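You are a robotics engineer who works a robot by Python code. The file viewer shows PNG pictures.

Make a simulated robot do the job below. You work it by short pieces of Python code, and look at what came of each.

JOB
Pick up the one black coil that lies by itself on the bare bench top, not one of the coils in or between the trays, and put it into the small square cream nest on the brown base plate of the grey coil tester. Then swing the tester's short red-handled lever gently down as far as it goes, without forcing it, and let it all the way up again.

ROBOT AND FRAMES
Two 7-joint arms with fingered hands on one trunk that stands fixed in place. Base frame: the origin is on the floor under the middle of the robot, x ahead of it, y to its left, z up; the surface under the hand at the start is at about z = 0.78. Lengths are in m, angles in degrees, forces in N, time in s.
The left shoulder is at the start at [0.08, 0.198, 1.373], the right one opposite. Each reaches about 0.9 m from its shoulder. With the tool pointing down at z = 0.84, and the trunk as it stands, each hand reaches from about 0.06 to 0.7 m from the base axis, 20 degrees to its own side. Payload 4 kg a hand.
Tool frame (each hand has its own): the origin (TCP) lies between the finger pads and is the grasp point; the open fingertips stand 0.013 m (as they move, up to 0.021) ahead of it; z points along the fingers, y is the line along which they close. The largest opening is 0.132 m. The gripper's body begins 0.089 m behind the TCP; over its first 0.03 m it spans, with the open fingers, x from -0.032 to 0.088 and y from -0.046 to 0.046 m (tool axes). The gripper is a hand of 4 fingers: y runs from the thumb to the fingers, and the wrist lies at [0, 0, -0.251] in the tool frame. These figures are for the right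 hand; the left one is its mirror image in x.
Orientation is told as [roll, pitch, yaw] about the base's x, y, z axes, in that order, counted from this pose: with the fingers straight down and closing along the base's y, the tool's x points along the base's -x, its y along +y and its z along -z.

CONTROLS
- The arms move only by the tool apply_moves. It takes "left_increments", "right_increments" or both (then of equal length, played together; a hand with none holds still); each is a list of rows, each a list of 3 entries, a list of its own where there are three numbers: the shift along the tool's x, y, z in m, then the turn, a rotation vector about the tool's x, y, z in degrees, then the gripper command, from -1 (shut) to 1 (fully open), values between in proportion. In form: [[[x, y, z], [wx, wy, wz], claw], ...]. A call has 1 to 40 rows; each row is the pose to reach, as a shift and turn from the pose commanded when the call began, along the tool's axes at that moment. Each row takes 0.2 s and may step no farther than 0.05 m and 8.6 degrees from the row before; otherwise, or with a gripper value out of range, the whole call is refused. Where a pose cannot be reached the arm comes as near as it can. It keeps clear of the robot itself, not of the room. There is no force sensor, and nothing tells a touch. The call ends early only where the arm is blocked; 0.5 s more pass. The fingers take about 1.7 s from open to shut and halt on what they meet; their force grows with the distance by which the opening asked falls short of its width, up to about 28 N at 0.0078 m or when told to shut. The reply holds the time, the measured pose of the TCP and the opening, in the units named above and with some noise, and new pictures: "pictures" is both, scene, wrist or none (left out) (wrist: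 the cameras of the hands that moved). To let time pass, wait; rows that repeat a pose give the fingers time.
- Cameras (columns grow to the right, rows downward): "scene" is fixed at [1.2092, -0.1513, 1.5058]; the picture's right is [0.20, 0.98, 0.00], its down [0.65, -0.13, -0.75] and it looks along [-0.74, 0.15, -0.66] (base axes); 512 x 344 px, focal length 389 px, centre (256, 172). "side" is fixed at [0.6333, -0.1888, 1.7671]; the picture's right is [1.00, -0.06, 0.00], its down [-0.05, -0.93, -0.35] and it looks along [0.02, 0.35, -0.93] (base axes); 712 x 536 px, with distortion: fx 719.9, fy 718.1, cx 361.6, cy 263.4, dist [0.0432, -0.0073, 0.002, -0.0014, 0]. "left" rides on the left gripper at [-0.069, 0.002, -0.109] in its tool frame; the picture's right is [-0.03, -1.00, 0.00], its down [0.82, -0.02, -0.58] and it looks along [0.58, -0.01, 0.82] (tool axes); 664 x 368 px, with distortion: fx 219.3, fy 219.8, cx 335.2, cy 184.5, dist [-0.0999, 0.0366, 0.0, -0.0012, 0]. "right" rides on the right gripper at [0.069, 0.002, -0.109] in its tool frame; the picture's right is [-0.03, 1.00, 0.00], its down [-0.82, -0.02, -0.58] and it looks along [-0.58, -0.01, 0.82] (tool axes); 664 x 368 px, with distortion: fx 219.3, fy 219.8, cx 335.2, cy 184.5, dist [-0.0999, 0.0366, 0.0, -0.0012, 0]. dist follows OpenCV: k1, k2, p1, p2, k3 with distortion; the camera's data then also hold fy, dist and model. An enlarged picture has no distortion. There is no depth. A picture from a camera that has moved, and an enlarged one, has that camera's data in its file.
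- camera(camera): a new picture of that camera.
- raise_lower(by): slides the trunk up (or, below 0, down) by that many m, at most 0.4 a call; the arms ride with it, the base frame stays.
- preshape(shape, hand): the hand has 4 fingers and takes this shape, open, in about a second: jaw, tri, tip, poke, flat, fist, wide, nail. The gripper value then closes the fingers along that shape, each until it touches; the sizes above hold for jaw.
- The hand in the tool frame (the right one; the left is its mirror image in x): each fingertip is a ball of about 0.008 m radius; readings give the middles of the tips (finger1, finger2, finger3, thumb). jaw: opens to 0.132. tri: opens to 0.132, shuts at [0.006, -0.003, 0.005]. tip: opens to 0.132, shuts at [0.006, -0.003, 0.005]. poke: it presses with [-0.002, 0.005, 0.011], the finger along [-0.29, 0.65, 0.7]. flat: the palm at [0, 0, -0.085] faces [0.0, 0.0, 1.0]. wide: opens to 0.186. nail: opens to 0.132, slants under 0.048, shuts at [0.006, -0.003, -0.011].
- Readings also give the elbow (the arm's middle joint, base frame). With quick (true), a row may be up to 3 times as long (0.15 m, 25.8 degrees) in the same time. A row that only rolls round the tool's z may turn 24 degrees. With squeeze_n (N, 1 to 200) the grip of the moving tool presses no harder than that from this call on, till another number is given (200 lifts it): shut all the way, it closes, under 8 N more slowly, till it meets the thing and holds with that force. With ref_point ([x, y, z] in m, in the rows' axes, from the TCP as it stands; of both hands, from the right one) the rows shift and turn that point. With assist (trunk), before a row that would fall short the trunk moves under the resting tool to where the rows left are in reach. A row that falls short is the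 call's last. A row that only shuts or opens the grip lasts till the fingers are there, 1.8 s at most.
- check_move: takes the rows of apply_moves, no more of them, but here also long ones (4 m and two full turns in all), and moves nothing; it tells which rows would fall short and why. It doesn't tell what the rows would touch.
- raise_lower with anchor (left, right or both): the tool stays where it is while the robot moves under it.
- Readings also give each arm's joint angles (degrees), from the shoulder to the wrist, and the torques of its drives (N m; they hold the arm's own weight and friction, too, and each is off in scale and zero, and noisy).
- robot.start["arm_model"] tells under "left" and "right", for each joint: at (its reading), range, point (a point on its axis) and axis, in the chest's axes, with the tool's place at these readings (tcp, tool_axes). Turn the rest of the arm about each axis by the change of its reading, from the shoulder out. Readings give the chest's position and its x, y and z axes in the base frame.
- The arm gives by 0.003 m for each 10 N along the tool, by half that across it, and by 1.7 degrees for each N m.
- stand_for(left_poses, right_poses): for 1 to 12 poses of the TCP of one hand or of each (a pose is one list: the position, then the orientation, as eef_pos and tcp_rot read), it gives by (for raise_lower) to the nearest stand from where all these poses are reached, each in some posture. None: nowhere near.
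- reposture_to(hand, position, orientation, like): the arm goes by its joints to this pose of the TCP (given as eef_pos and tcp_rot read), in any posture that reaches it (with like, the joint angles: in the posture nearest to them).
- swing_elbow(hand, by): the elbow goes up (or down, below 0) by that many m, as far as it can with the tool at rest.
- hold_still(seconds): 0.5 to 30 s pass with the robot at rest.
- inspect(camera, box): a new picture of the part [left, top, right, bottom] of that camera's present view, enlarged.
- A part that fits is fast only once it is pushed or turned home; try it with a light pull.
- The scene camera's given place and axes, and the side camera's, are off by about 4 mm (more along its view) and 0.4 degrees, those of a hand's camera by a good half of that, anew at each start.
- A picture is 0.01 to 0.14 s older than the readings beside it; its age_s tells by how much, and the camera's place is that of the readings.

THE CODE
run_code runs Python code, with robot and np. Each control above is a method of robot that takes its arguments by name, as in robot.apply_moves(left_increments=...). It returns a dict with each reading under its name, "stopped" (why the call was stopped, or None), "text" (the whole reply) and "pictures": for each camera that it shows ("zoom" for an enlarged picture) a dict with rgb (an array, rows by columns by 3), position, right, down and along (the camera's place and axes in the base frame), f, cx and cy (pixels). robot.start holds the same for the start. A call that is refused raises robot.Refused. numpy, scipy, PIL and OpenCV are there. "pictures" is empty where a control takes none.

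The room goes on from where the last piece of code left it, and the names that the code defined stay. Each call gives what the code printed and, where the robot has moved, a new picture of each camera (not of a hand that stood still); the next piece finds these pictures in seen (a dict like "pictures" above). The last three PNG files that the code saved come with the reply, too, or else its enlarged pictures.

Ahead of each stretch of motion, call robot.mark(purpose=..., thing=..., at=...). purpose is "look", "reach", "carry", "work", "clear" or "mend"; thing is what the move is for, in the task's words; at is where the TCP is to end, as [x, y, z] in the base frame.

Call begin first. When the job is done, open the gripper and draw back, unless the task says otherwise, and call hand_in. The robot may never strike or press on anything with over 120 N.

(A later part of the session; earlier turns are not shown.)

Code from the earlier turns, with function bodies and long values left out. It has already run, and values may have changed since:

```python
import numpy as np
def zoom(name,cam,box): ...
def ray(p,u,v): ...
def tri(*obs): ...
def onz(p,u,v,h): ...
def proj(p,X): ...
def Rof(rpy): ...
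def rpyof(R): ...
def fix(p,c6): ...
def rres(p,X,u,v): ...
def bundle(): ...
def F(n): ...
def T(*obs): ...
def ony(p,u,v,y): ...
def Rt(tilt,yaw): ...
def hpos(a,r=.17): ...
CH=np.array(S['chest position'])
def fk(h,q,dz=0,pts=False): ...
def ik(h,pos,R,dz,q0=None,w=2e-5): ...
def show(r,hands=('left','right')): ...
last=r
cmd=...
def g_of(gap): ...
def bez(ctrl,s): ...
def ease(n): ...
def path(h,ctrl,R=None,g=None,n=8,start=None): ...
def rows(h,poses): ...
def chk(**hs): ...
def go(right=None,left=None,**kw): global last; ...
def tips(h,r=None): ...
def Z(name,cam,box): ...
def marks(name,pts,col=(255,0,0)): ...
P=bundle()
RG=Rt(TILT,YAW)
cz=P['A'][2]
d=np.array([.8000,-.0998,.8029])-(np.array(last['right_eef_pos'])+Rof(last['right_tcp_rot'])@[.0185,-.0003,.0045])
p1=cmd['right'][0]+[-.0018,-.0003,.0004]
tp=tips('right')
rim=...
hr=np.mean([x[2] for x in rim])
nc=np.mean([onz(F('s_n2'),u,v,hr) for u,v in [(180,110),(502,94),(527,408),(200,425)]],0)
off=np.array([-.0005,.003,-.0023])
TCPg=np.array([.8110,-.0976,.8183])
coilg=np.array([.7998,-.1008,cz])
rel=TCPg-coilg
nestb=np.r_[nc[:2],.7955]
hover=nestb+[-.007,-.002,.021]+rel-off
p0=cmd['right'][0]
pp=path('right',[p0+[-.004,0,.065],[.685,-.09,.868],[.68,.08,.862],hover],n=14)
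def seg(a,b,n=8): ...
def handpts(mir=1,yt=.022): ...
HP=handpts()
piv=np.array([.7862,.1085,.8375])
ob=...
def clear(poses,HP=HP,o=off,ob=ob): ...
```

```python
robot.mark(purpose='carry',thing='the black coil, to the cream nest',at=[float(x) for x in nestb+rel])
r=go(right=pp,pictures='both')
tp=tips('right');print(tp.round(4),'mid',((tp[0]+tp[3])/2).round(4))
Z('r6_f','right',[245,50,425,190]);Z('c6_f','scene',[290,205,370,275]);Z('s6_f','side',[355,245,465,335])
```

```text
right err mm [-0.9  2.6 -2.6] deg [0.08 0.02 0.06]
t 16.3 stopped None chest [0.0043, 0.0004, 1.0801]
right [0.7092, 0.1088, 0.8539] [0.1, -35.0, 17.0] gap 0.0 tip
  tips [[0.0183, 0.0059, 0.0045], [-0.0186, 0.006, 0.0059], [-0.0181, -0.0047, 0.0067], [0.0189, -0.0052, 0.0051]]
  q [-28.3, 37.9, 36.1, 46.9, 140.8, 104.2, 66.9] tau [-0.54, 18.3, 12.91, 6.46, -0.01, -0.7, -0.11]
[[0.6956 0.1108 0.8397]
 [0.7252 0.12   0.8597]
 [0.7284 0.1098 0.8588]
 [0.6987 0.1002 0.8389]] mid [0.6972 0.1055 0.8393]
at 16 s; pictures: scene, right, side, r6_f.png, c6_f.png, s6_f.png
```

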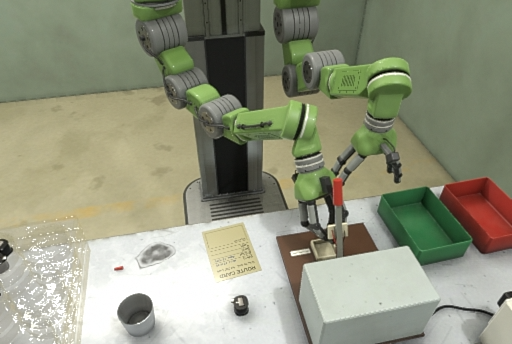

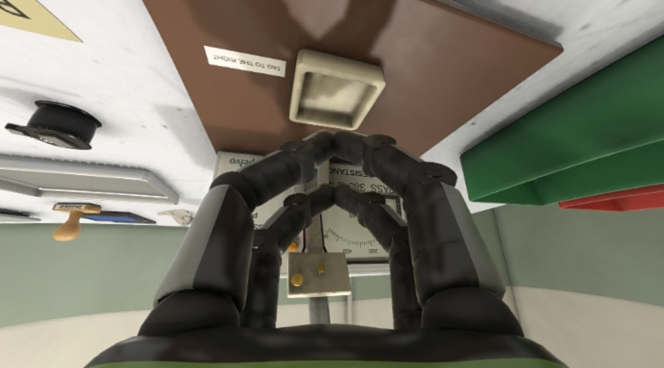

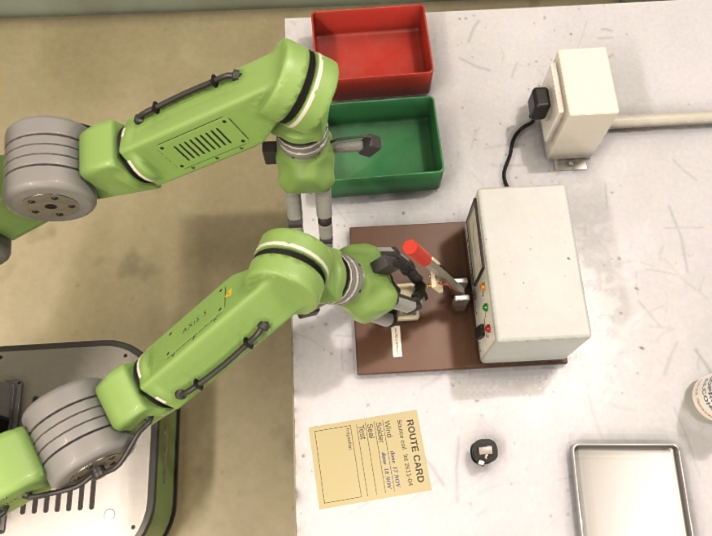

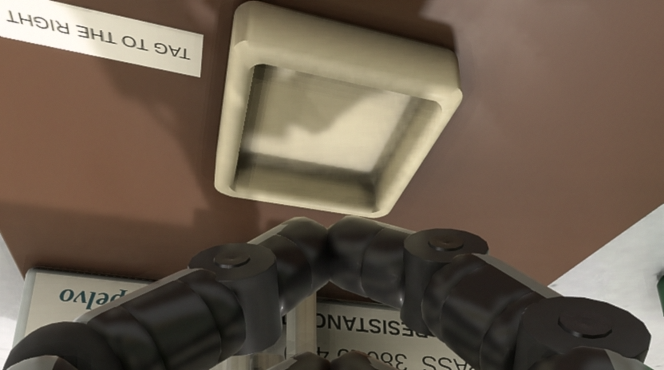

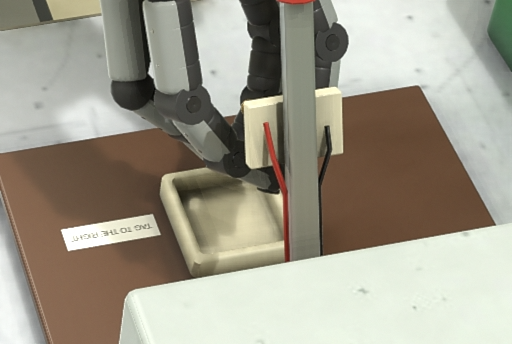

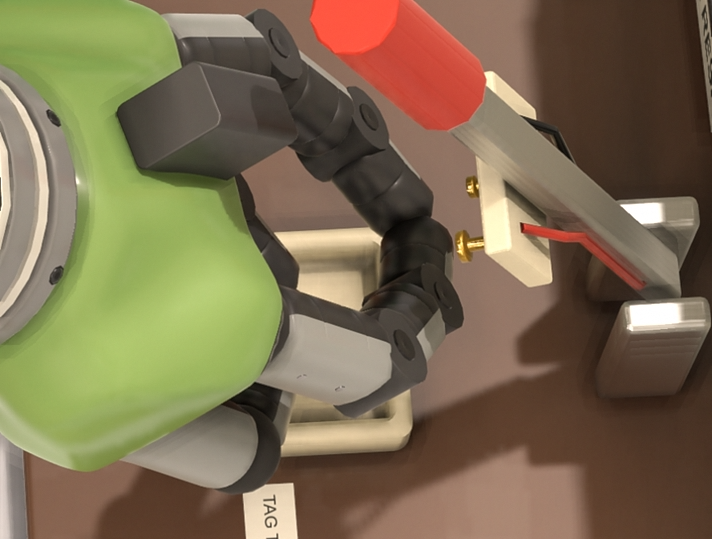

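```python
Z('s7_coil','side',[444,420,524,480]);Z('c7_coil','scene',[215,285,265,325]);Z('r7_coil','right',[0,85,115,165])
print(last['text'])
```

```text
t: 16.3
left_eef_pos: [0.5893, 0.2369, 0.8904]
left_tcp_rot: [-0.1, 0.1, 0.1]
left_finger_gap: 0.1319
left_shape: jaw
left_fingertips: [[-0.0186, 0.075, 0.0051], [0.018, 0.0738, 0.0045], [0.0178, -0.0736, 0.0046], [-0.0175, -0.0739, 0.0053]]
left_joint angles: [4.3, 29.0, 84.1, 5.0, 106.2, 163.5, -168.1]
left_joint torques: [0.2, 21.99, 7.58, 5.93, 0.19, -0.24, -0.75]
left_elbow: [0.3008, 0.2134, 1.0317]
right_eef_pos: [0.7092, 0.1088, 0.8539]
right_tcp_rot: [0.1, -35.0, 17.0]
right_finger_gap: 0.0
right_shape: tip
right_fingertips: [[0.0183, 0.0059, 0.0045], [-0.0186, 0.006, 0.0059], [-0.0181, -0.0047, 0.0067], [0.0189, -0.0052, 0.0051]]
right_joint angles: [-28.3, 37.9, 36.1, 46.9, 140.8, 104.2, 66.9]
right_joint torques: [-0.54, 18.3, 12.91, 6.46, -0.01, -0.7, -0.11]
right_elbow: [0.3213, -0.0686, 0.9385]
right joints allow a turn about the tool's z of: [100.0, -250.0]
trunk travel left (down, up): [-0.488, 0.352]
chest position: [0.0043, 0.0004, 1.0801]
chest axes: [[1.0, 0.0, -0.0033], [0.0, 1.0, -0.001], [0.0033, 0.001, 1.0]]
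at 16 s; pictures: s7_coil.png, c7_coil.png, r7_coil.png
```

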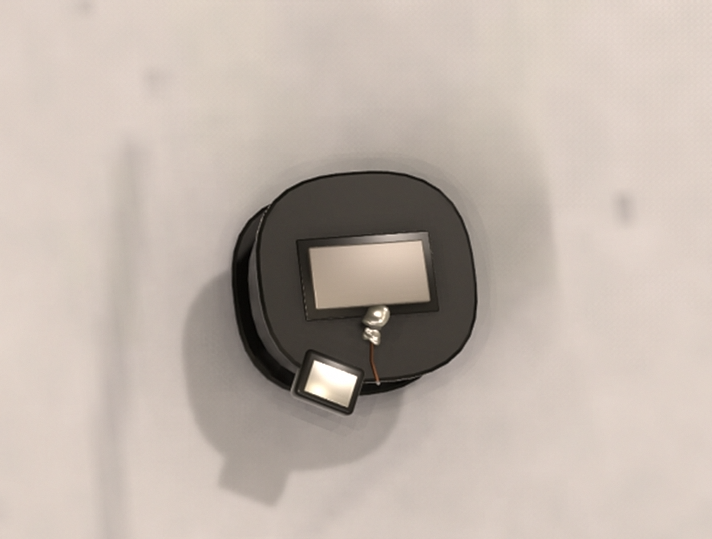

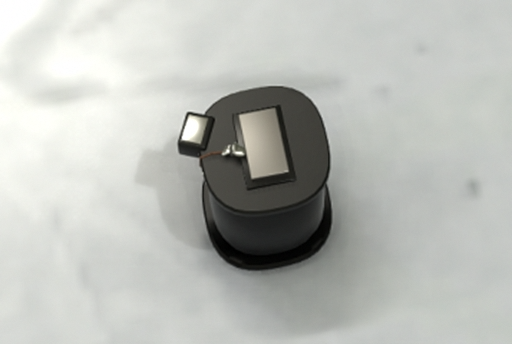

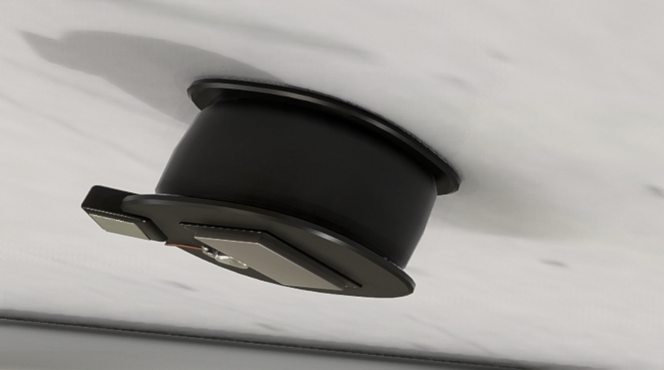

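```python
c2=T(('s7_coil',370,274),('c7_coil',263,143));t2=T(('s7_coil',331,383),('c7_coil',195,129));print(c2,t2)
core2=c2[0]
pin_t=np.array([.018,0,.005])
Gr=np.r_[core2[:2]+[-.0003,0],cz+.0187]-RG@pin_t   # wanted reading
off=np.array([-.0006,.0028,-.0024])
Gp=Gr-off
p0=cmd['right'][0]
pp=path('right',[[.665,.075,.868],[.69,-.13,.885],Gp-.075*RG[:,2],Gp],n=15)
gs=np.interp(np.arange(15),[0,1,9,14],[-1,-1,g_of(.056),g_of(.056)])
pp=[(p,R,g) for (p,R,_),g in zip(pp,gs)]
ob2=dict(ob);ob2['coil']=np.array([[core2[0]+.013*np.cos(a),core2[1]+.013*np.sin(a),zz,.004] for a in np.linspace(0,6.28,16) for zz in(.79,.804)]+[np.r_[t2[0][:2],.803,.006]])
print(clear(pp[:5],handpts(yt=.022),off,ob2));print(clear(pp[4:],handpts(yt=.036),off,ob2))
print(np.array([p+off+R@pin_t for p,R,_ in pp]).round(3))
print(robot.check_move(right_increments=rows('right',pp))['text'])
```

```text
(array([ 0.8007, -0.1013,  0.8087]), [0.0001, 0.0001]) (array([ 0.7935, -0.1161,  0.8078]), [0.0002, 0.0002])
{'pins': (0.03, 0), 'block': (0.028, 0), 'lever': (0.03, 0), 'posts': (0.044, 0), 'box': (0.058, 0), 'coil': (0.122, 4)}
{'pins': (0.046, 0), 'block': (0.053, 0), 'lever': (0.063, 0), 'posts': (0.083, 0), 'box': (0.04, 10), 'coil': (0.008, 9)}
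[[ 0.692  0.099  0.842]
 [ 0.685  0.087  0.844]
 [ 0.68   0.068  0.847]
 [ 0.678  0.043  0.85 ]
 [ 0.68   0.013  0.853]
 [ 0.685 -0.017  0.855]
 [ 0.695 -0.046  0.856]
 [ 0.708 -0.07   0.855]
 [ 0.723 -0.088  0.852]
 [ 0.74  -0.1    0.847]
 [ 0.756 -0.105  0.839]
 [ 0.771 -0.107  0.83 ]
 [ 0.784 -0.105  0.819]
 [ 0.794 -0.103  0.809]
 [ 0.8   -0.101  0.799]]
every row is in reach
right fingertips at the last pose, as now bent (base frame): [[0.799, -0.096, 0.8], [0.828, -0.087, 0.82], [0.831, -0.097, 0.82], [0.802, -0.106, 0.801]]
at 16 s; pictures: scene, side
```

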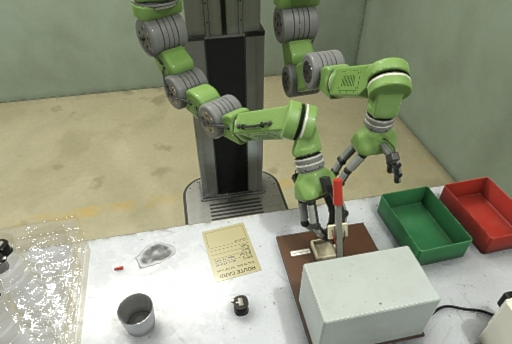

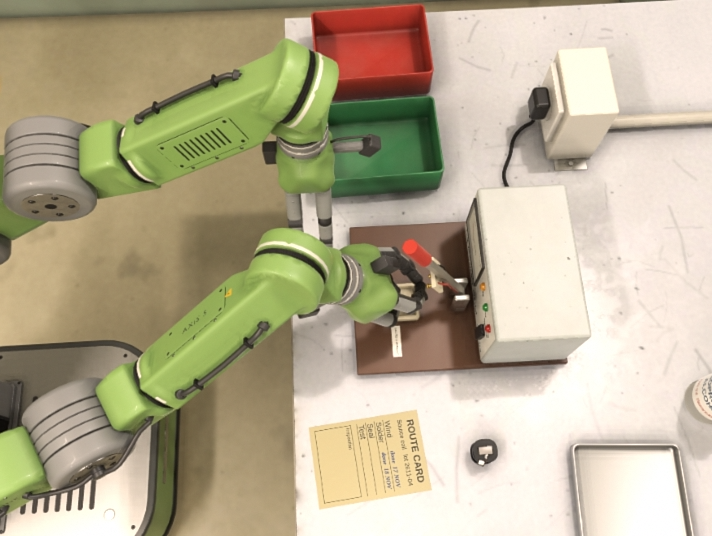

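```python
Z('r8_nest','right',[270,40,400,135]);Z('r8_pin','right',[265,195,405,305])
print([proj(F('r8_pin'),P[k]) for k in('pin_r','pin_l')])
for u,v in [(253,65),(441,101),(371,208),(234,187)]: print(onz(F('r6_f'),u,v,.8056))
print([proj(F('r6_f'),P[k]) for k in('l1','l2','l3','l4')])
```

```text
[array([204.7, 272.6]), array([282.6, 236.6])]
[0.684  0.0865 0.8056]
[0.6828 0.1295 0.8056]
[0.7263 0.1279 0.8056]
[0.7265 0.0872 0.8056]
[array([201.7,  36.5]), array([-18.3, -13.5]), array([-1.7, 36.5]), array([199.5,  77.8])]
at 16 s; pictures: r8_nest.png, r8_pin.png
```

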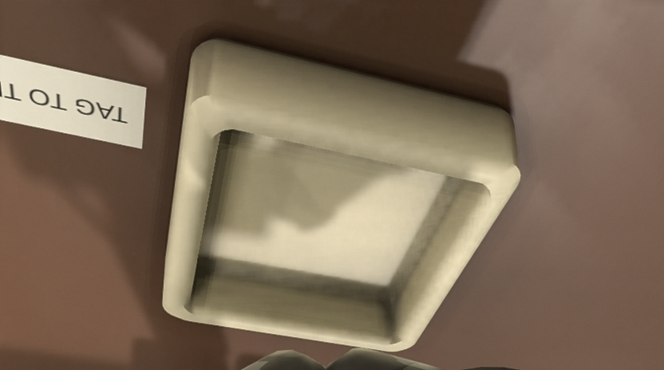

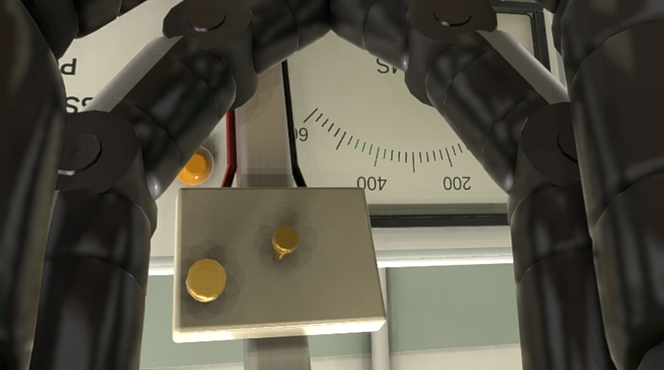

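```python
robot.mark(purpose='mend',thing='the black coil that slipped out of the pinch',at=[float(x) for x in Gr])
r=go(right=pp,pictures='wrist')
tp=tips('right');print(tp.round(4),'mid',((tp[0]+tp[3])/2).round(4))
Z('r9_f','right',[255,100,415,210])
print(proj(F('r9_f'),core2),proj(F('r9_f'),t2[0]),[proj(F('r9_f'),X) for X in tp])
```

```text
right err mm [-1.   2.5 -1.9] deg [0.16 0.05 0.11]
t 19.8 stopped None chest [0.0047, 0.0004, 1.0866]
right [0.8114, -0.0981, 0.8143] [0.2, -35.0, 17.0] gap 0.0541 tip
  tips [[0.0173, 0.0352, 0.0059], [-0.0178, 0.0352, 0.0049], [-0.0178, -0.0349, 0.0054], [0.0177, -0.0352, 0.0059]]
  q [-5.4, 47.3, 24.2, 38.2, 160.6, 89.6, 52.2] tau [-0.77, 18.64, 13.55, 7.01, 0.07, -0.45, -0.14]
[[ 0.7907 -0.0676  0.7996]
 [ 0.8177 -0.0594  0.8206]
 [ 0.8386 -0.1263  0.82  ]
 [ 0.8111 -0.135   0.7992]] mid [ 0.8009 -0.1013  0.7994]
[327.8 202.1] [246.6 166. ] [array([533.8, 150. ]), array([511. , 316.6]), array([157.6, 321.6]), array([121.9, 157.4])]
at 20 s; pictures: scene, right, side, r9_f.png
```

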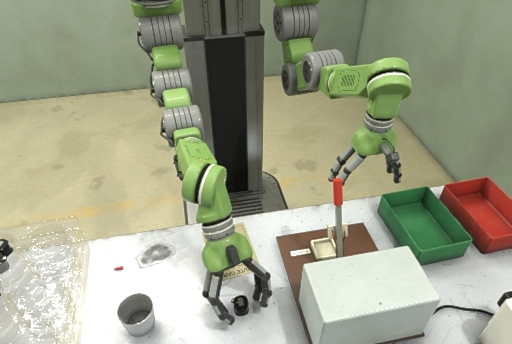

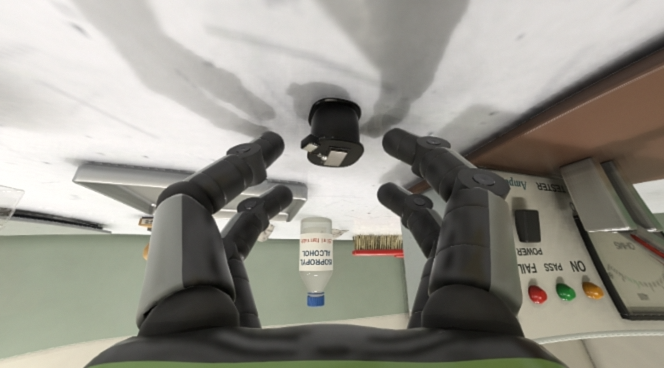

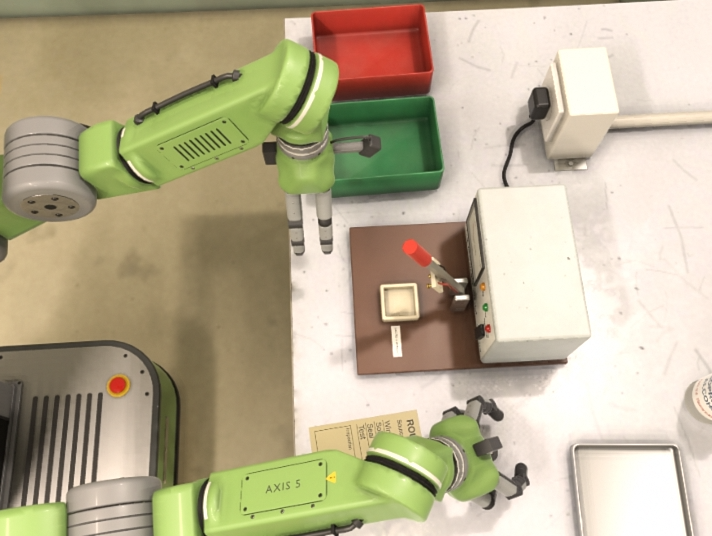

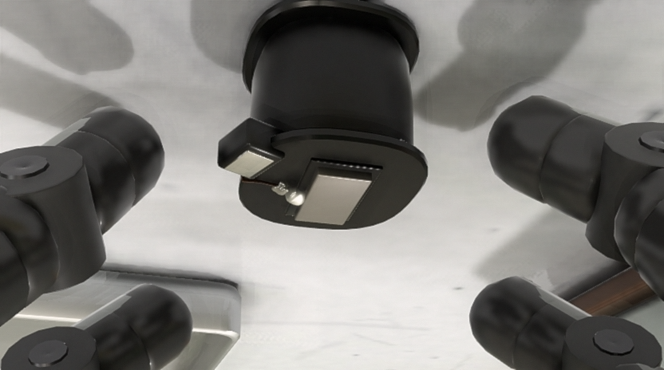

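```python
r=go(right=[(cmd['right'][0],RG,-1.)],squeeze_n=18,pictures='wrist')
tp=tips('right');print(tp.round(4),'mid',((tp[0]+tp[3])/2).round(4))
Z('r10_f','right',[255,100,415,210]);Z('c10_f','scene',[205,270,275,330])
print(proj(F('r10_f'),core2),proj(F('r10_f'),t2[0]),[proj(F('r10_f'),X) for X in tp])
```

```text
right err mm [-1.1  2.6 -1.9] deg [0.08 0.02 0.06]
t 21.3 stopped None chest [0.0047, 0.0004, 1.0866]
right [0.8113, -0.098, 0.8143] [0.1, -35.0, 17.0] gap 0.0217 tip
  tips [[0.0178, 0.023, 0.006], [-0.0174, 0.0139, 0.005], [-0.0182, -0.0133, 0.0046], [0.018, -0.0217, 0.0051]]
  q [-5.4, 47.2, 24.3, 38.3, 160.6, 89.6, 52.3] tau [-0.36, 18.6, 13.6, 7.12, 0.09, -0.51, -0.13]
[[ 0.7939 -0.0793  0.7992]
 [ 0.8236 -0.0797  0.8202]
 [ 0.832  -0.1056  0.821 ]
 [ 0.8064 -0.1222  0.7998]] mid [ 0.8001 -0.1007  0.7995]
[327.1 202.7] [245.8 166.7] [array([461.8, 148.9]), array([402.7, 316.8]), array([265.4, 323.9]), array([199.2, 156.4])]
at 21 s; pictures: scene, right, side, r10_f.png, c10_f.png
```

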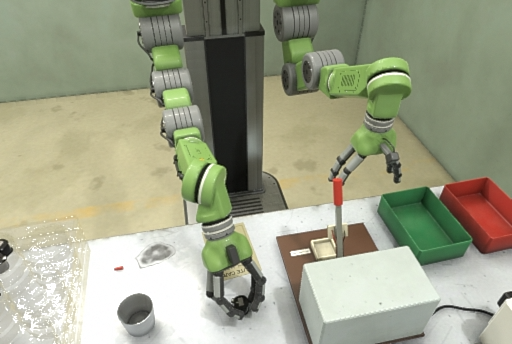

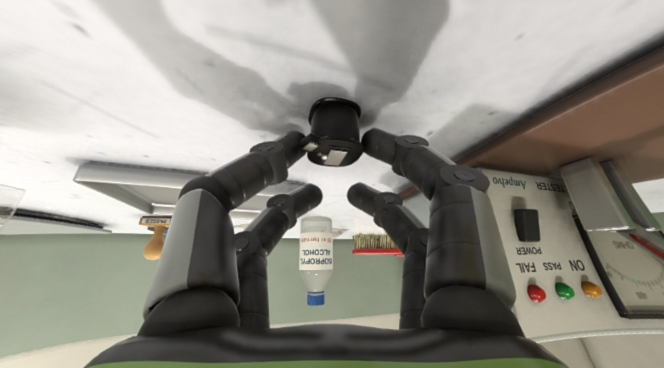

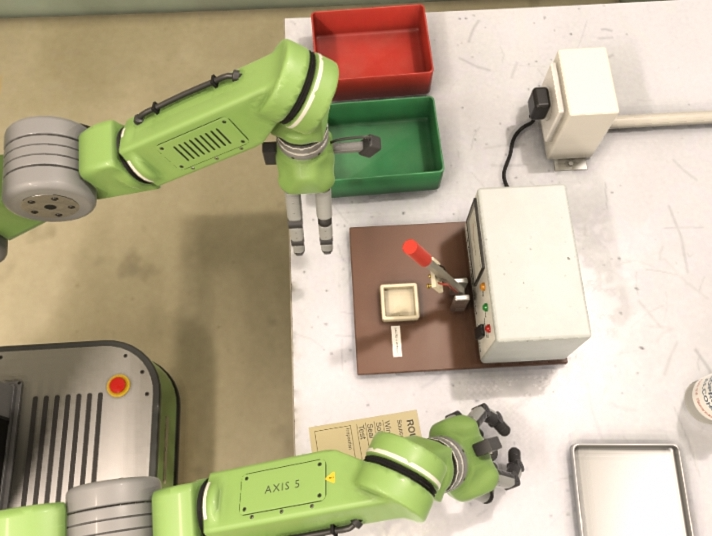

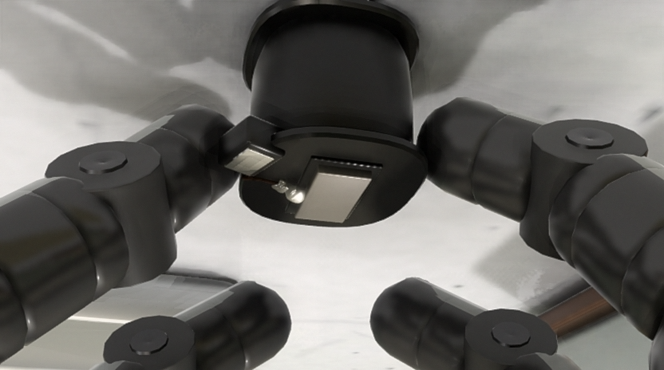

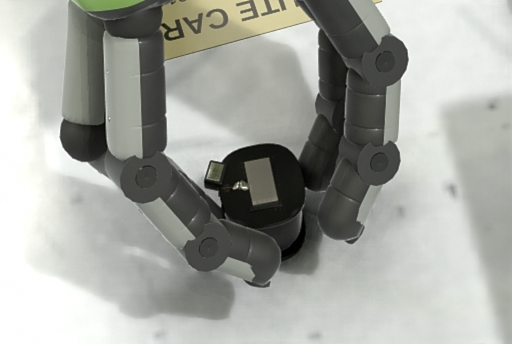

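```python
TCPg=np.array([.8113,-.098,.8143]);coilg=np.r_[core2[:2],cz];rel=TCPg-coilg
robot.mark(purpose='carry',thing='the black coil, to the cream nest',at=[float(x) for x in nestb+rel])
p0=cmd['right'][0]
pp=[(p0+np.array(d),RG,-1.) for d in ([0,0,.003],[0,0,.009],[-.002,0,.017],[-.005,0,.025])]
r=go(right=pp,pictures='wrist')
tp=tips('right');print(tp.round(4),'mid',((tp[0]+tp[3])/2).round(4))
Z('r11_f','right',[255,100,415,210]);Z('c11_f','scene',[205,265,275,325])
```

```text
right err mm [-0.9  2.1 -1.5] deg [ 0.11 -0.07  0.16]
t 22.5 stopped None chest [0.0045, 0.0003, 1.0866]
right [0.8065, -0.0985, 0.8397] [0.1, -35.1, 17.1] gap 0.017 tip
  tips [[0.0184, 0.0216, 0.0049], [-0.0181, 0.0045, 0.0032], [-0.0175, -0.005, 0.0031], [0.0179, -0.0198, 0.0045]]
  q [-5.4, 46.6, 27.3, 39.5, 158.5, 94.3, 50.8] tau [-0.88, 18.99, 13.78, 7.33, 0.03, -0.51, -0.22]
[[ 0.7884 -0.0815  0.8251]
 [ 0.8211 -0.0893  0.8475]
 [ 0.8234 -0.0985  0.8472]
 [ 0.8008 -0.121   0.8257]] mid [ 0.7946 -0.1012  0.8254]
at 23 s; pictures: scene, right, side, r11_f.png, c11_f.png
```

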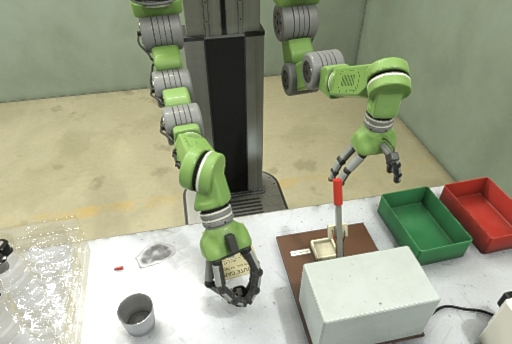

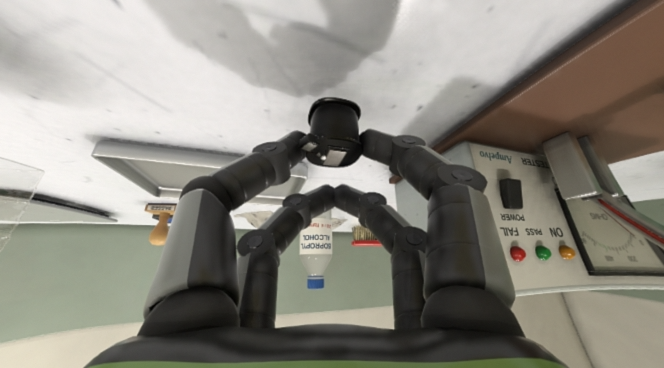

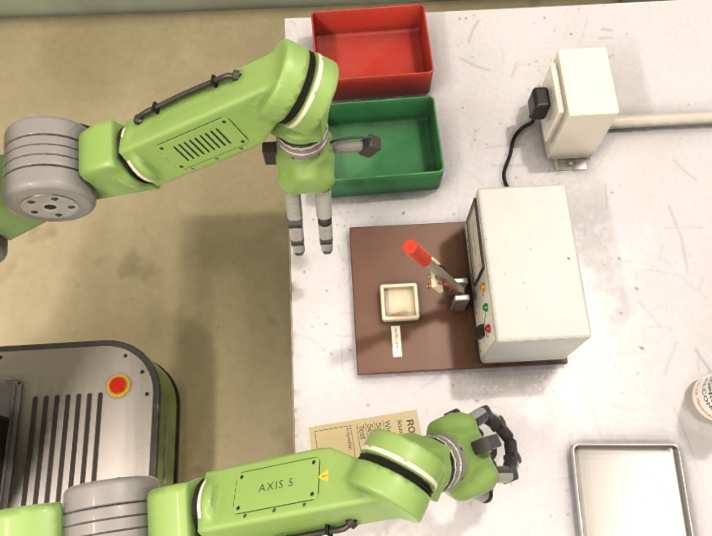

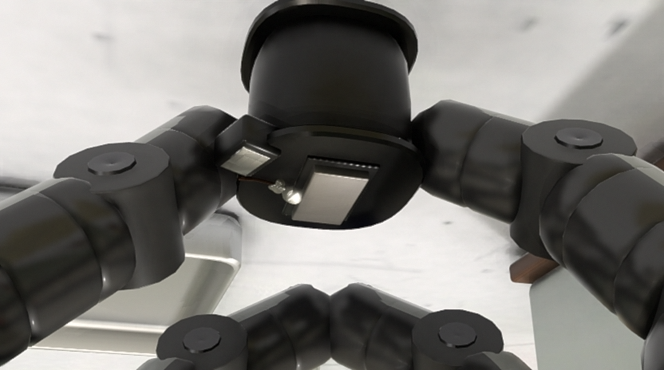

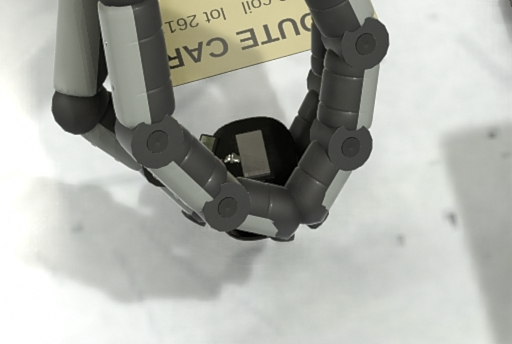

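```python
nestb=np.array([.7051,.1079,.7958])
off=np.array([-.0009,.0025,-.0023])
hover=nestb+[-.002,-.001,.019]+rel-off
p0=cmd['right'][0]
pp=path('right',[p0+[-.03,0,.03],[.685,-.06,.864],[.685,.08,.86],hover],n=15)
print(clear(pp,HP,off));print(np.array([p+off-rel for p,_,_ in pp]).round(3)[:,2])
r=go(right=pp,pictures='wrist')
tp=tips('right');print(tp.round(4),'mid',((tp[0]+tp[3])/2).round(4))
Z('r12_f','right',[255,50,415,180]);Z('c12_f','scene',[290,205,370,275]);Z('s12_f','side',[365,260,445,335])
```

```text
{'pins': (0.024, 14), 'block': (0.024, 14), 'lever': (0.021, 14), 'posts': (0.03, 14), 'box': (0.047, 14)}
[0.81  0.814 0.819 0.822 0.825 0.826 0.827 0.826 0.825 0.823 0.822 0.82  0.818 0.816 0.815]
right err mm [ 0.   4.3 -2.2] deg [ 0. -0. -0.]
t 26.0 stopped None chest [0.0047, 0.0012, 1.0865]
right [0.7146, 0.112, 0.8486] [0.0, -35.0, 17.0] gap 0.017 tip
  tips [[0.0184, 0.0216, 0.0049], [-0.0181, 0.0045, 0.0032], [-0.0175, -0.005, 0.0031], [0.0179, -0.0198, 0.0045]]
  q [-28.4, 38.9, 33.2, 47.3, 141.7, 102.2, 68.1] tau [-0.43, 17.77, 13.62, 7.05, -0.07, -0.61, -0.18]
[[0.6966 0.1291 0.834 ]
 [0.7292 0.1212 0.8564]
 [0.7315 0.1119 0.8561]
 [0.7088 0.0895 0.8346]] mid [0.7027 0.1093 0.8343]
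at 26 s; pictures: scene, right, side, r12_f.png, c12_f.png, s12_f.png
```

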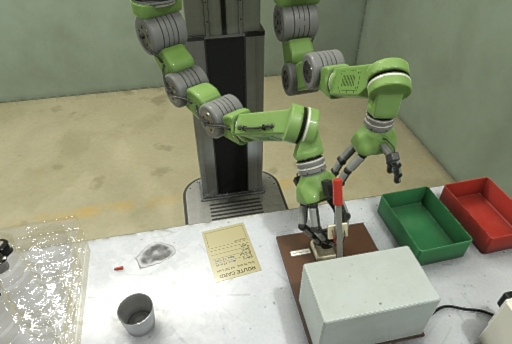

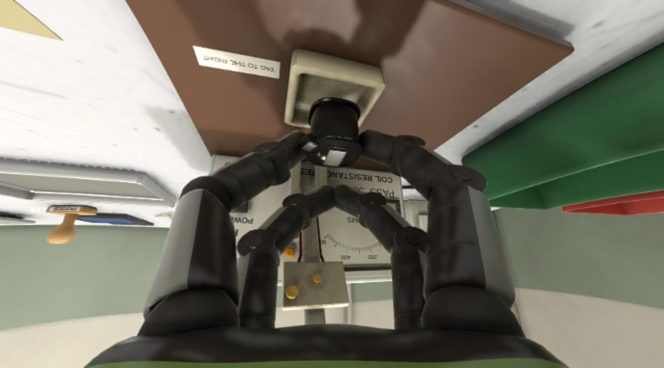

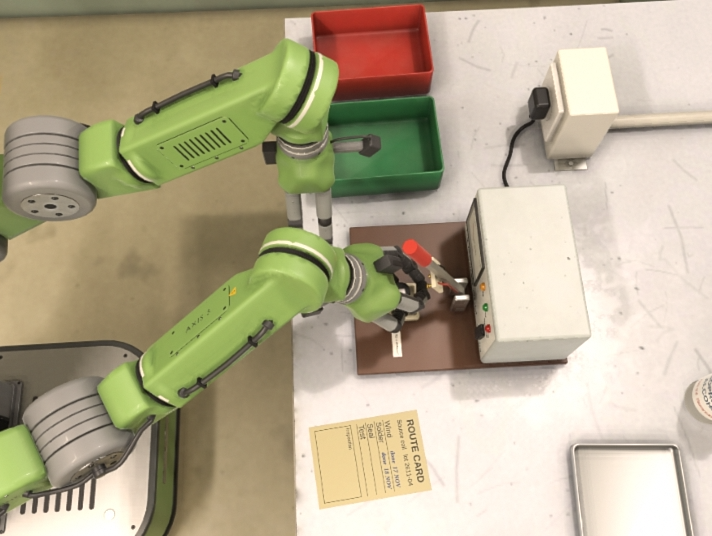

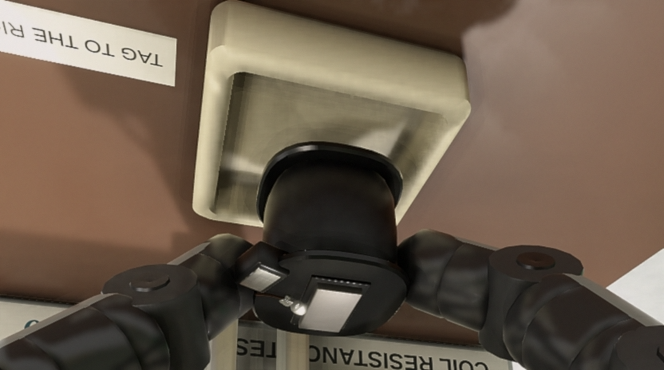

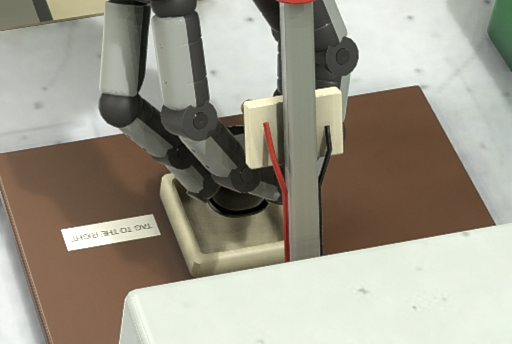

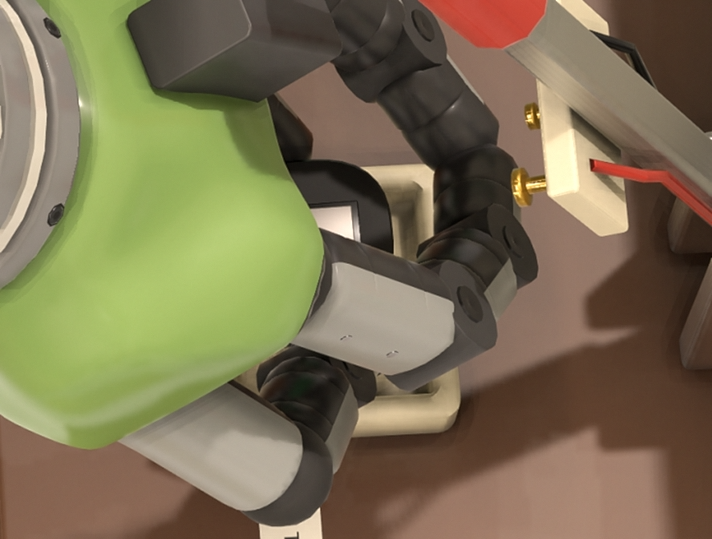

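```python
cb=np.array(last['right_eef_pos'])-rel;print('coil base by reading',cb)
k=T(('s12_f',354,206),('r12_f',337,334));k0=onz(F('s7_coil'),422,240,core2[2])
print('core corner',k,'-> centre',k[0]-(k0-core2), onz(F('s12_f'),354,206,cb[2]+.028)-(k0-core2))
print('core by hand cam',onz(F('r12_f'),330,311,cb[2]+.028),'tag',onz(F('r12_f'),263,279,cb[2]+.027))
print('nest corners',[onz(F('r12_f'),u,v,.8056) for u,v in [(232,72),(446,114),(214,207)]])
print([proj(F('r12_f'),P[k]) for k in('l1','l4')])
```

```text
coil base by reading [0.704      0.1087     0.81494896]
core corner (array([0.7106, 0.1129, 0.8444]), [0.0001, 0.0001]) -> centre [0.7024 0.1086 0.8444] [0.7025 0.1092 0.8429]
core by hand cam [0.703  0.1092 0.8429] tag [0.6953 0.0941 0.8419]
nest corners [array([0.6845, 0.0856, 0.8056]), array([0.6836, 0.1286, 0.8056]), array([0.7267, 0.0862, 0.8056])]
[array([179.5,  38.3]), array([178.,  85.])]
at 26 s; pictures: none, as the robot has not moved
```

```python
def onx(p,u,v,x):
    o,d=ray(p,u,v);return (o+d*(x-o[0])/d[0]).round(4)
print('floor',onx(F('r8_nest'),200,259,.7262),onx(F('r8_nest'),388,287,.7262))
p0=cmd['right'][0];d=np.array([.0021,-.0011,0])
pp=[(p0+d*a+[0,0,-b],RG,-1.) for a,b in ((.5,.003),(.9,.008),(1,.013),(1,.0165),(1,.018))]
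r=go(right=pp,pictures='wrist')
print('coil base by reading',np.array(last['right_eef_pos'])-rel)
Z('r13_f','right',[255,70,415,200]);Z('c13_f','scene',[300,220,355,270]);Z('s13_f','side',[365,265,445,335])
```

```text
floor [0.7262 0.0885 0.7942] [0.7262 0.1283 0.793 ]
right err mm [-0.4  3.5 -1.3] deg [0.08 0.02 0.06]
t 27.2 stopped None chest [0.0046, 0.0012, 1.0865]
right [0.7163, 0.1101, 0.8315] [0.1, -35.0, 17.0] gap 0.017 tip
  tips [[0.0184, 0.0216, 0.0049], [-0.0181, 0.0045, 0.0032], [-0.0175, -0.005, 0.0031], [0.0179, -0.0198, 0.0045]]
  q [-28.1, 38.0, 31.7, 47.8, 143.1, 99.6, 69.3] tau [-0.62, 17.86, 13.29, 6.71, -0.06, -0.62, -0.13]
coil base by reading [0.7057     0.1068     0.79784896]
at 27 s; pictures: scene, right, side, r13_f.png, c13_f.png, s13_f.png
```

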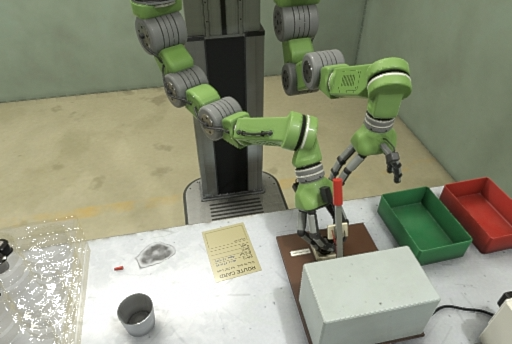

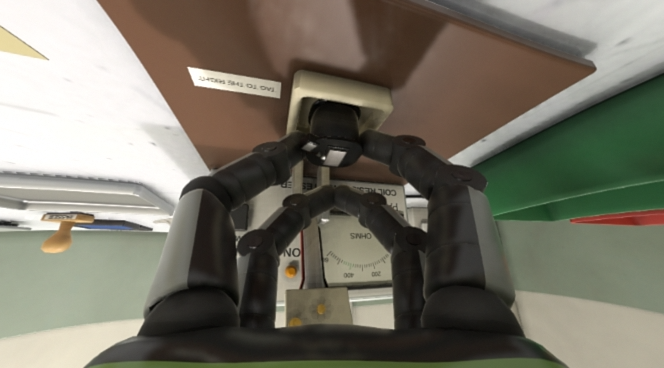

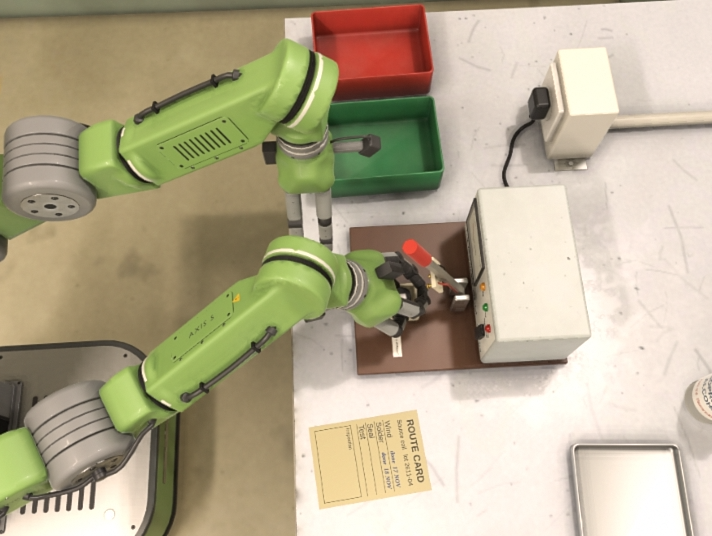

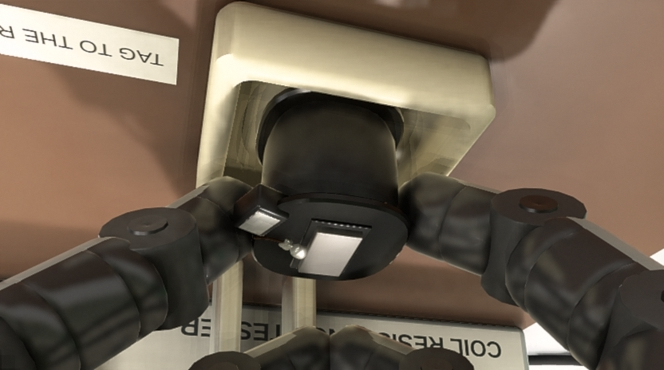

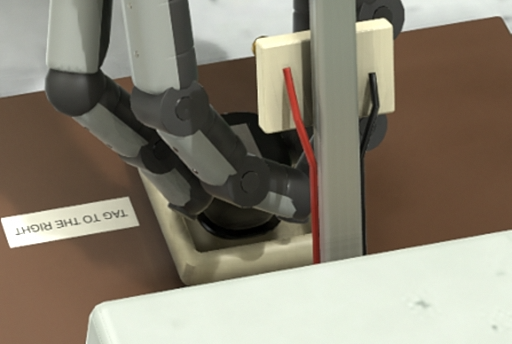

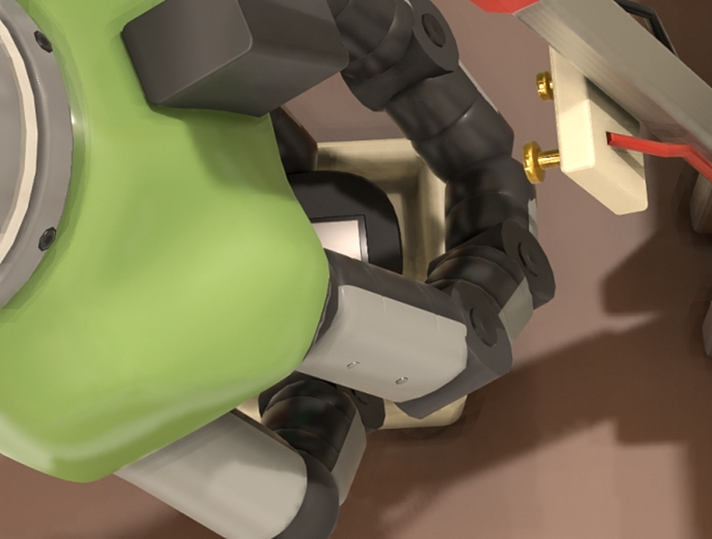

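```python
p0=cmd['right'][0]+[.0002,.0003,-.0025]
r=go(right=[(p0,RG,-1.),(p0,RG,-1.)])
print('coil base by reading',np.array(last['right_eef_pos'])-rel)
robot.mark(purpose='clear',thing='the black coil in the nest',at=[.63,.02,.90])
r=go(right=[(p0,RG,g_of(.052))],pictures='wrist')
Z('r14_f','right',[255,70,415,200]);Z('c14_f','scene',[300,220,355,270]);Z('s14_f','side',[365,265,445,335])
```

```text
right err mm [-0.4  3.1  0.9] deg [ 0.03 -0.1   0.1 ]
t 27.6 stopped None chest [0.0038, 0.0013, 1.0868]
right [0.7165, 0.11, 0.8312] [0.0, -35.1, 17.1] gap 0.0171 tip
  tips [[0.0184, 0.0216, 0.0049], [-0.0181, 0.0045, 0.0032], [-0.0175, -0.005, 0.0031], [0.0181, -0.019, 0.0049]]
  q [-28.1, 38.2, 31.5, 47.6, 143.1, 99.3, 69.4] tau [-0.33, 16.4, 11.3, 5.51, -0.08, -0.54, -0.09]
coil base by reading [0.7059     0.1067     0.79754896]
right err mm [-0.7  3.7 -1.8] deg [ 0.05  0.12 -0.04]
t 29.4 stopped None chest [0.0038, 0.0009, 1.0863]
right [0.7162, 0.1106, 0.8285] [0.1, -34.9, 16.9] gap 0.0517 tip
  tips [[0.0186, 0.0346, 0.0051], [-0.0183, 0.0345, 0.0052], [-0.0185, -0.0337, 0.0042], [0.0181, -0.0339, 0.0052]]
  q [-28.1, 38.0, 31.5, 47.7, 143.3, 99.1, 69.5] tau [-0.46, 17.6, 13.34, 6.76, -0.09, -0.65, -0.16]
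at 29 s; pictures: scene, right, side, r14_f.png, c14_f.png, s14_f.png
```

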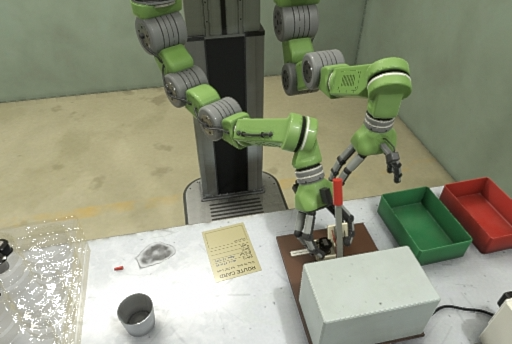

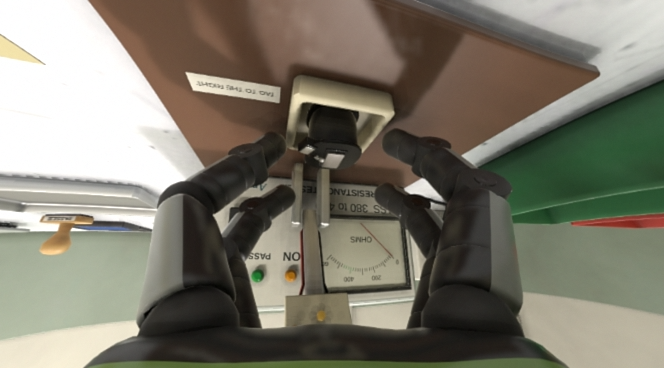

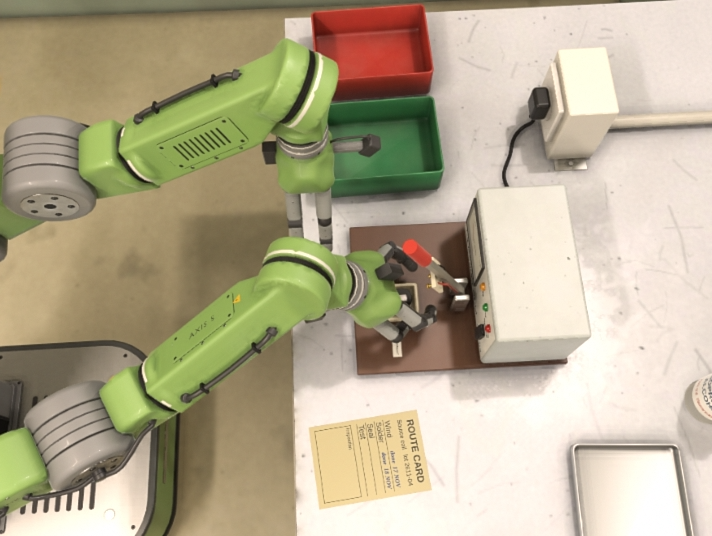

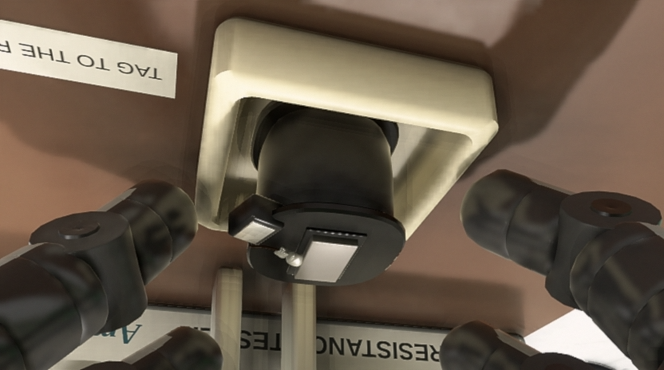

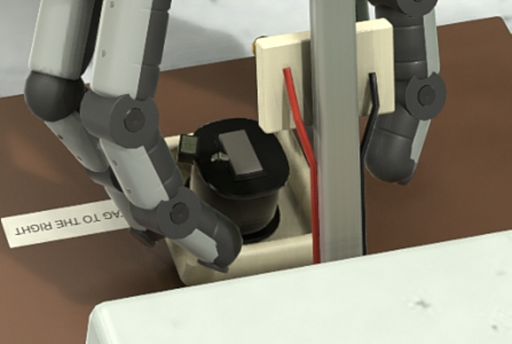

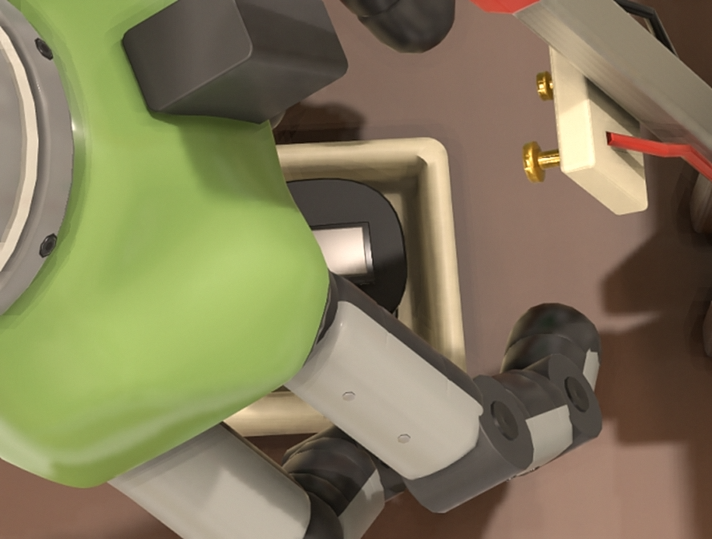

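```python
print('core',T(('c14_f',240,152),('r14_f',327,261)),'tag',T(('c14_f',189,146),('r14_f',256,232)))
print('corner',T(('s14_f',363,227),('r14_f',334,283))[0]-(k0-core2))
# lever geometry
print('ltop',P['ltop'],'red bottom',T(('s_nest',313,160),('c_nest',268,117),('r_test',402,235)))
pb=[onz(F('s_hinge'),u,v,.7925) for u,v in [(317,466),(432,462)]];print(pb,[ony(F('s_hinge'),u,v,pb[0][1]) for u,v in [(352,378),(476,371)]])
print('pins',T(('s_nest',324,275),('r8_pin',206,280)),T(('s_nest',331,230),('r8_pin',286,239)))
dz=last['chest position'][2]-CH[2]
for nm,tl in (('cage',[35,45,58,72]),('mid',[25,30,37,45]),('push',[25,25,25,25])):
    q=last['left_joint angles']
    for a,t in zip((25,45,70,92),tl):
        q,e=ik('left',hpos(a),Rt(t,0),dz,q);print(nm,a,t,q.round(0),round(e*1000,1),fk('left',q,dz,True)[2][3].round(2))
for yaw in (30,45,60):
  for tilt in (25,35):
    q,e=ik('right',np.array([.64,-.05,.87]),Rt(tilt,yaw),dz,last['right_joint angles']);print(yaw,tilt,q.round(0),round(e*1000,1))
```

```text
core (array([0.7041, 0.1064, 0.8238]), [0.0004, 0.0004]) tag (array([0.6978, 0.0914, 0.8228]), [0.0003, 0.0003])
corner [0.705  0.1066 0.8244]
ltop [0.70589879 0.10849963 1.01075249] red bottom (array([0.7274, 0.1075, 0.9661]), [0.0004, 0.0009, 0.0007])
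[array([0.7766, 0.0928, 0.7925]), array([0.7963, 0.0923, 0.7925])] [array([0.7764, 0.0928, 0.8429]), array([0.7967, 0.0928, 0.8431])]
pins (array([0.734 , 0.0925, 0.913 ]), [0.0002, 0.0002]) (array([0.738 , 0.108 , 0.9065]), [0.0002, 0.0002])
cage 25 35 [ -10.   35.   65.   35.  131.  124. -126.] 0.0 [0.33 0.15 1.01]
cage 45 45 [ -12.    8.   71.   61.  132.  118. -122.] 0.0 [0.27 0.16 0.92]
cage 70 58 [ -15.  -14.   62.   88.  139.   94. -108.] 0.0 [0.18 0.17 0.84]
cage 92 72 [-17. -24.  46.  97. 143.  58. -86.] 0.0 [0.11 0.19 0.79]
mid 25 25 [ -10.   48.   55.   26.  126.  134. -132.] 0.0 [0.36 0.15 1.05]
mid 45 30 [ -11.   24.   70.   43.  123.  136. -133.] 0.0 [0.31 0.15 0.98]
mid 70 37 [ -13.    1.   69.   67.  128.  126. -126.] 0.0 [0.25 0.16 0.9 ]
mid 92 45 [ -14.  -11.   60.   83.  137.  105. -113.] 0.0 [0.19 0.17 0.84]
push 25 25 [ -10.   48.   55.   26.  126.  134. -132.] 0.0 [0.36 0.15 1.05]
push 45 25 [ -11.   29.   70.   34.  122.  139. -135.] 0.0 [0.32 0.15 1.  ]
push 70 25 [ -11.   10.   75.   47.  123.  138. -133.] 0.0 [0.28 0.16 0.94]
push 92 25 [ -12.    2.   70.   56.  128.  130. -127.] 0.0 [0.25 0.16 0.9 ]
30 25 [-11.  16.  65.  48. 139. 133.  26.] 0.0
30 35 [-10.  10.  57.  67. 147. 126.  31.] 0.0
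45 25 [ -8.  19.  64.  44. 145. 134.  11.] 0.0
45 35 [ -6.  14.  56.  63. 156. 129.  15.] 0.0
60 25 [ -6.  23.  64.  36. 150. 136.  -6.] 0.0
60 35 [ -3.  19.  55.  54. 161. 133.  -2.] 0.0
at 29 s; pictures: none, as the robot has not moved
```

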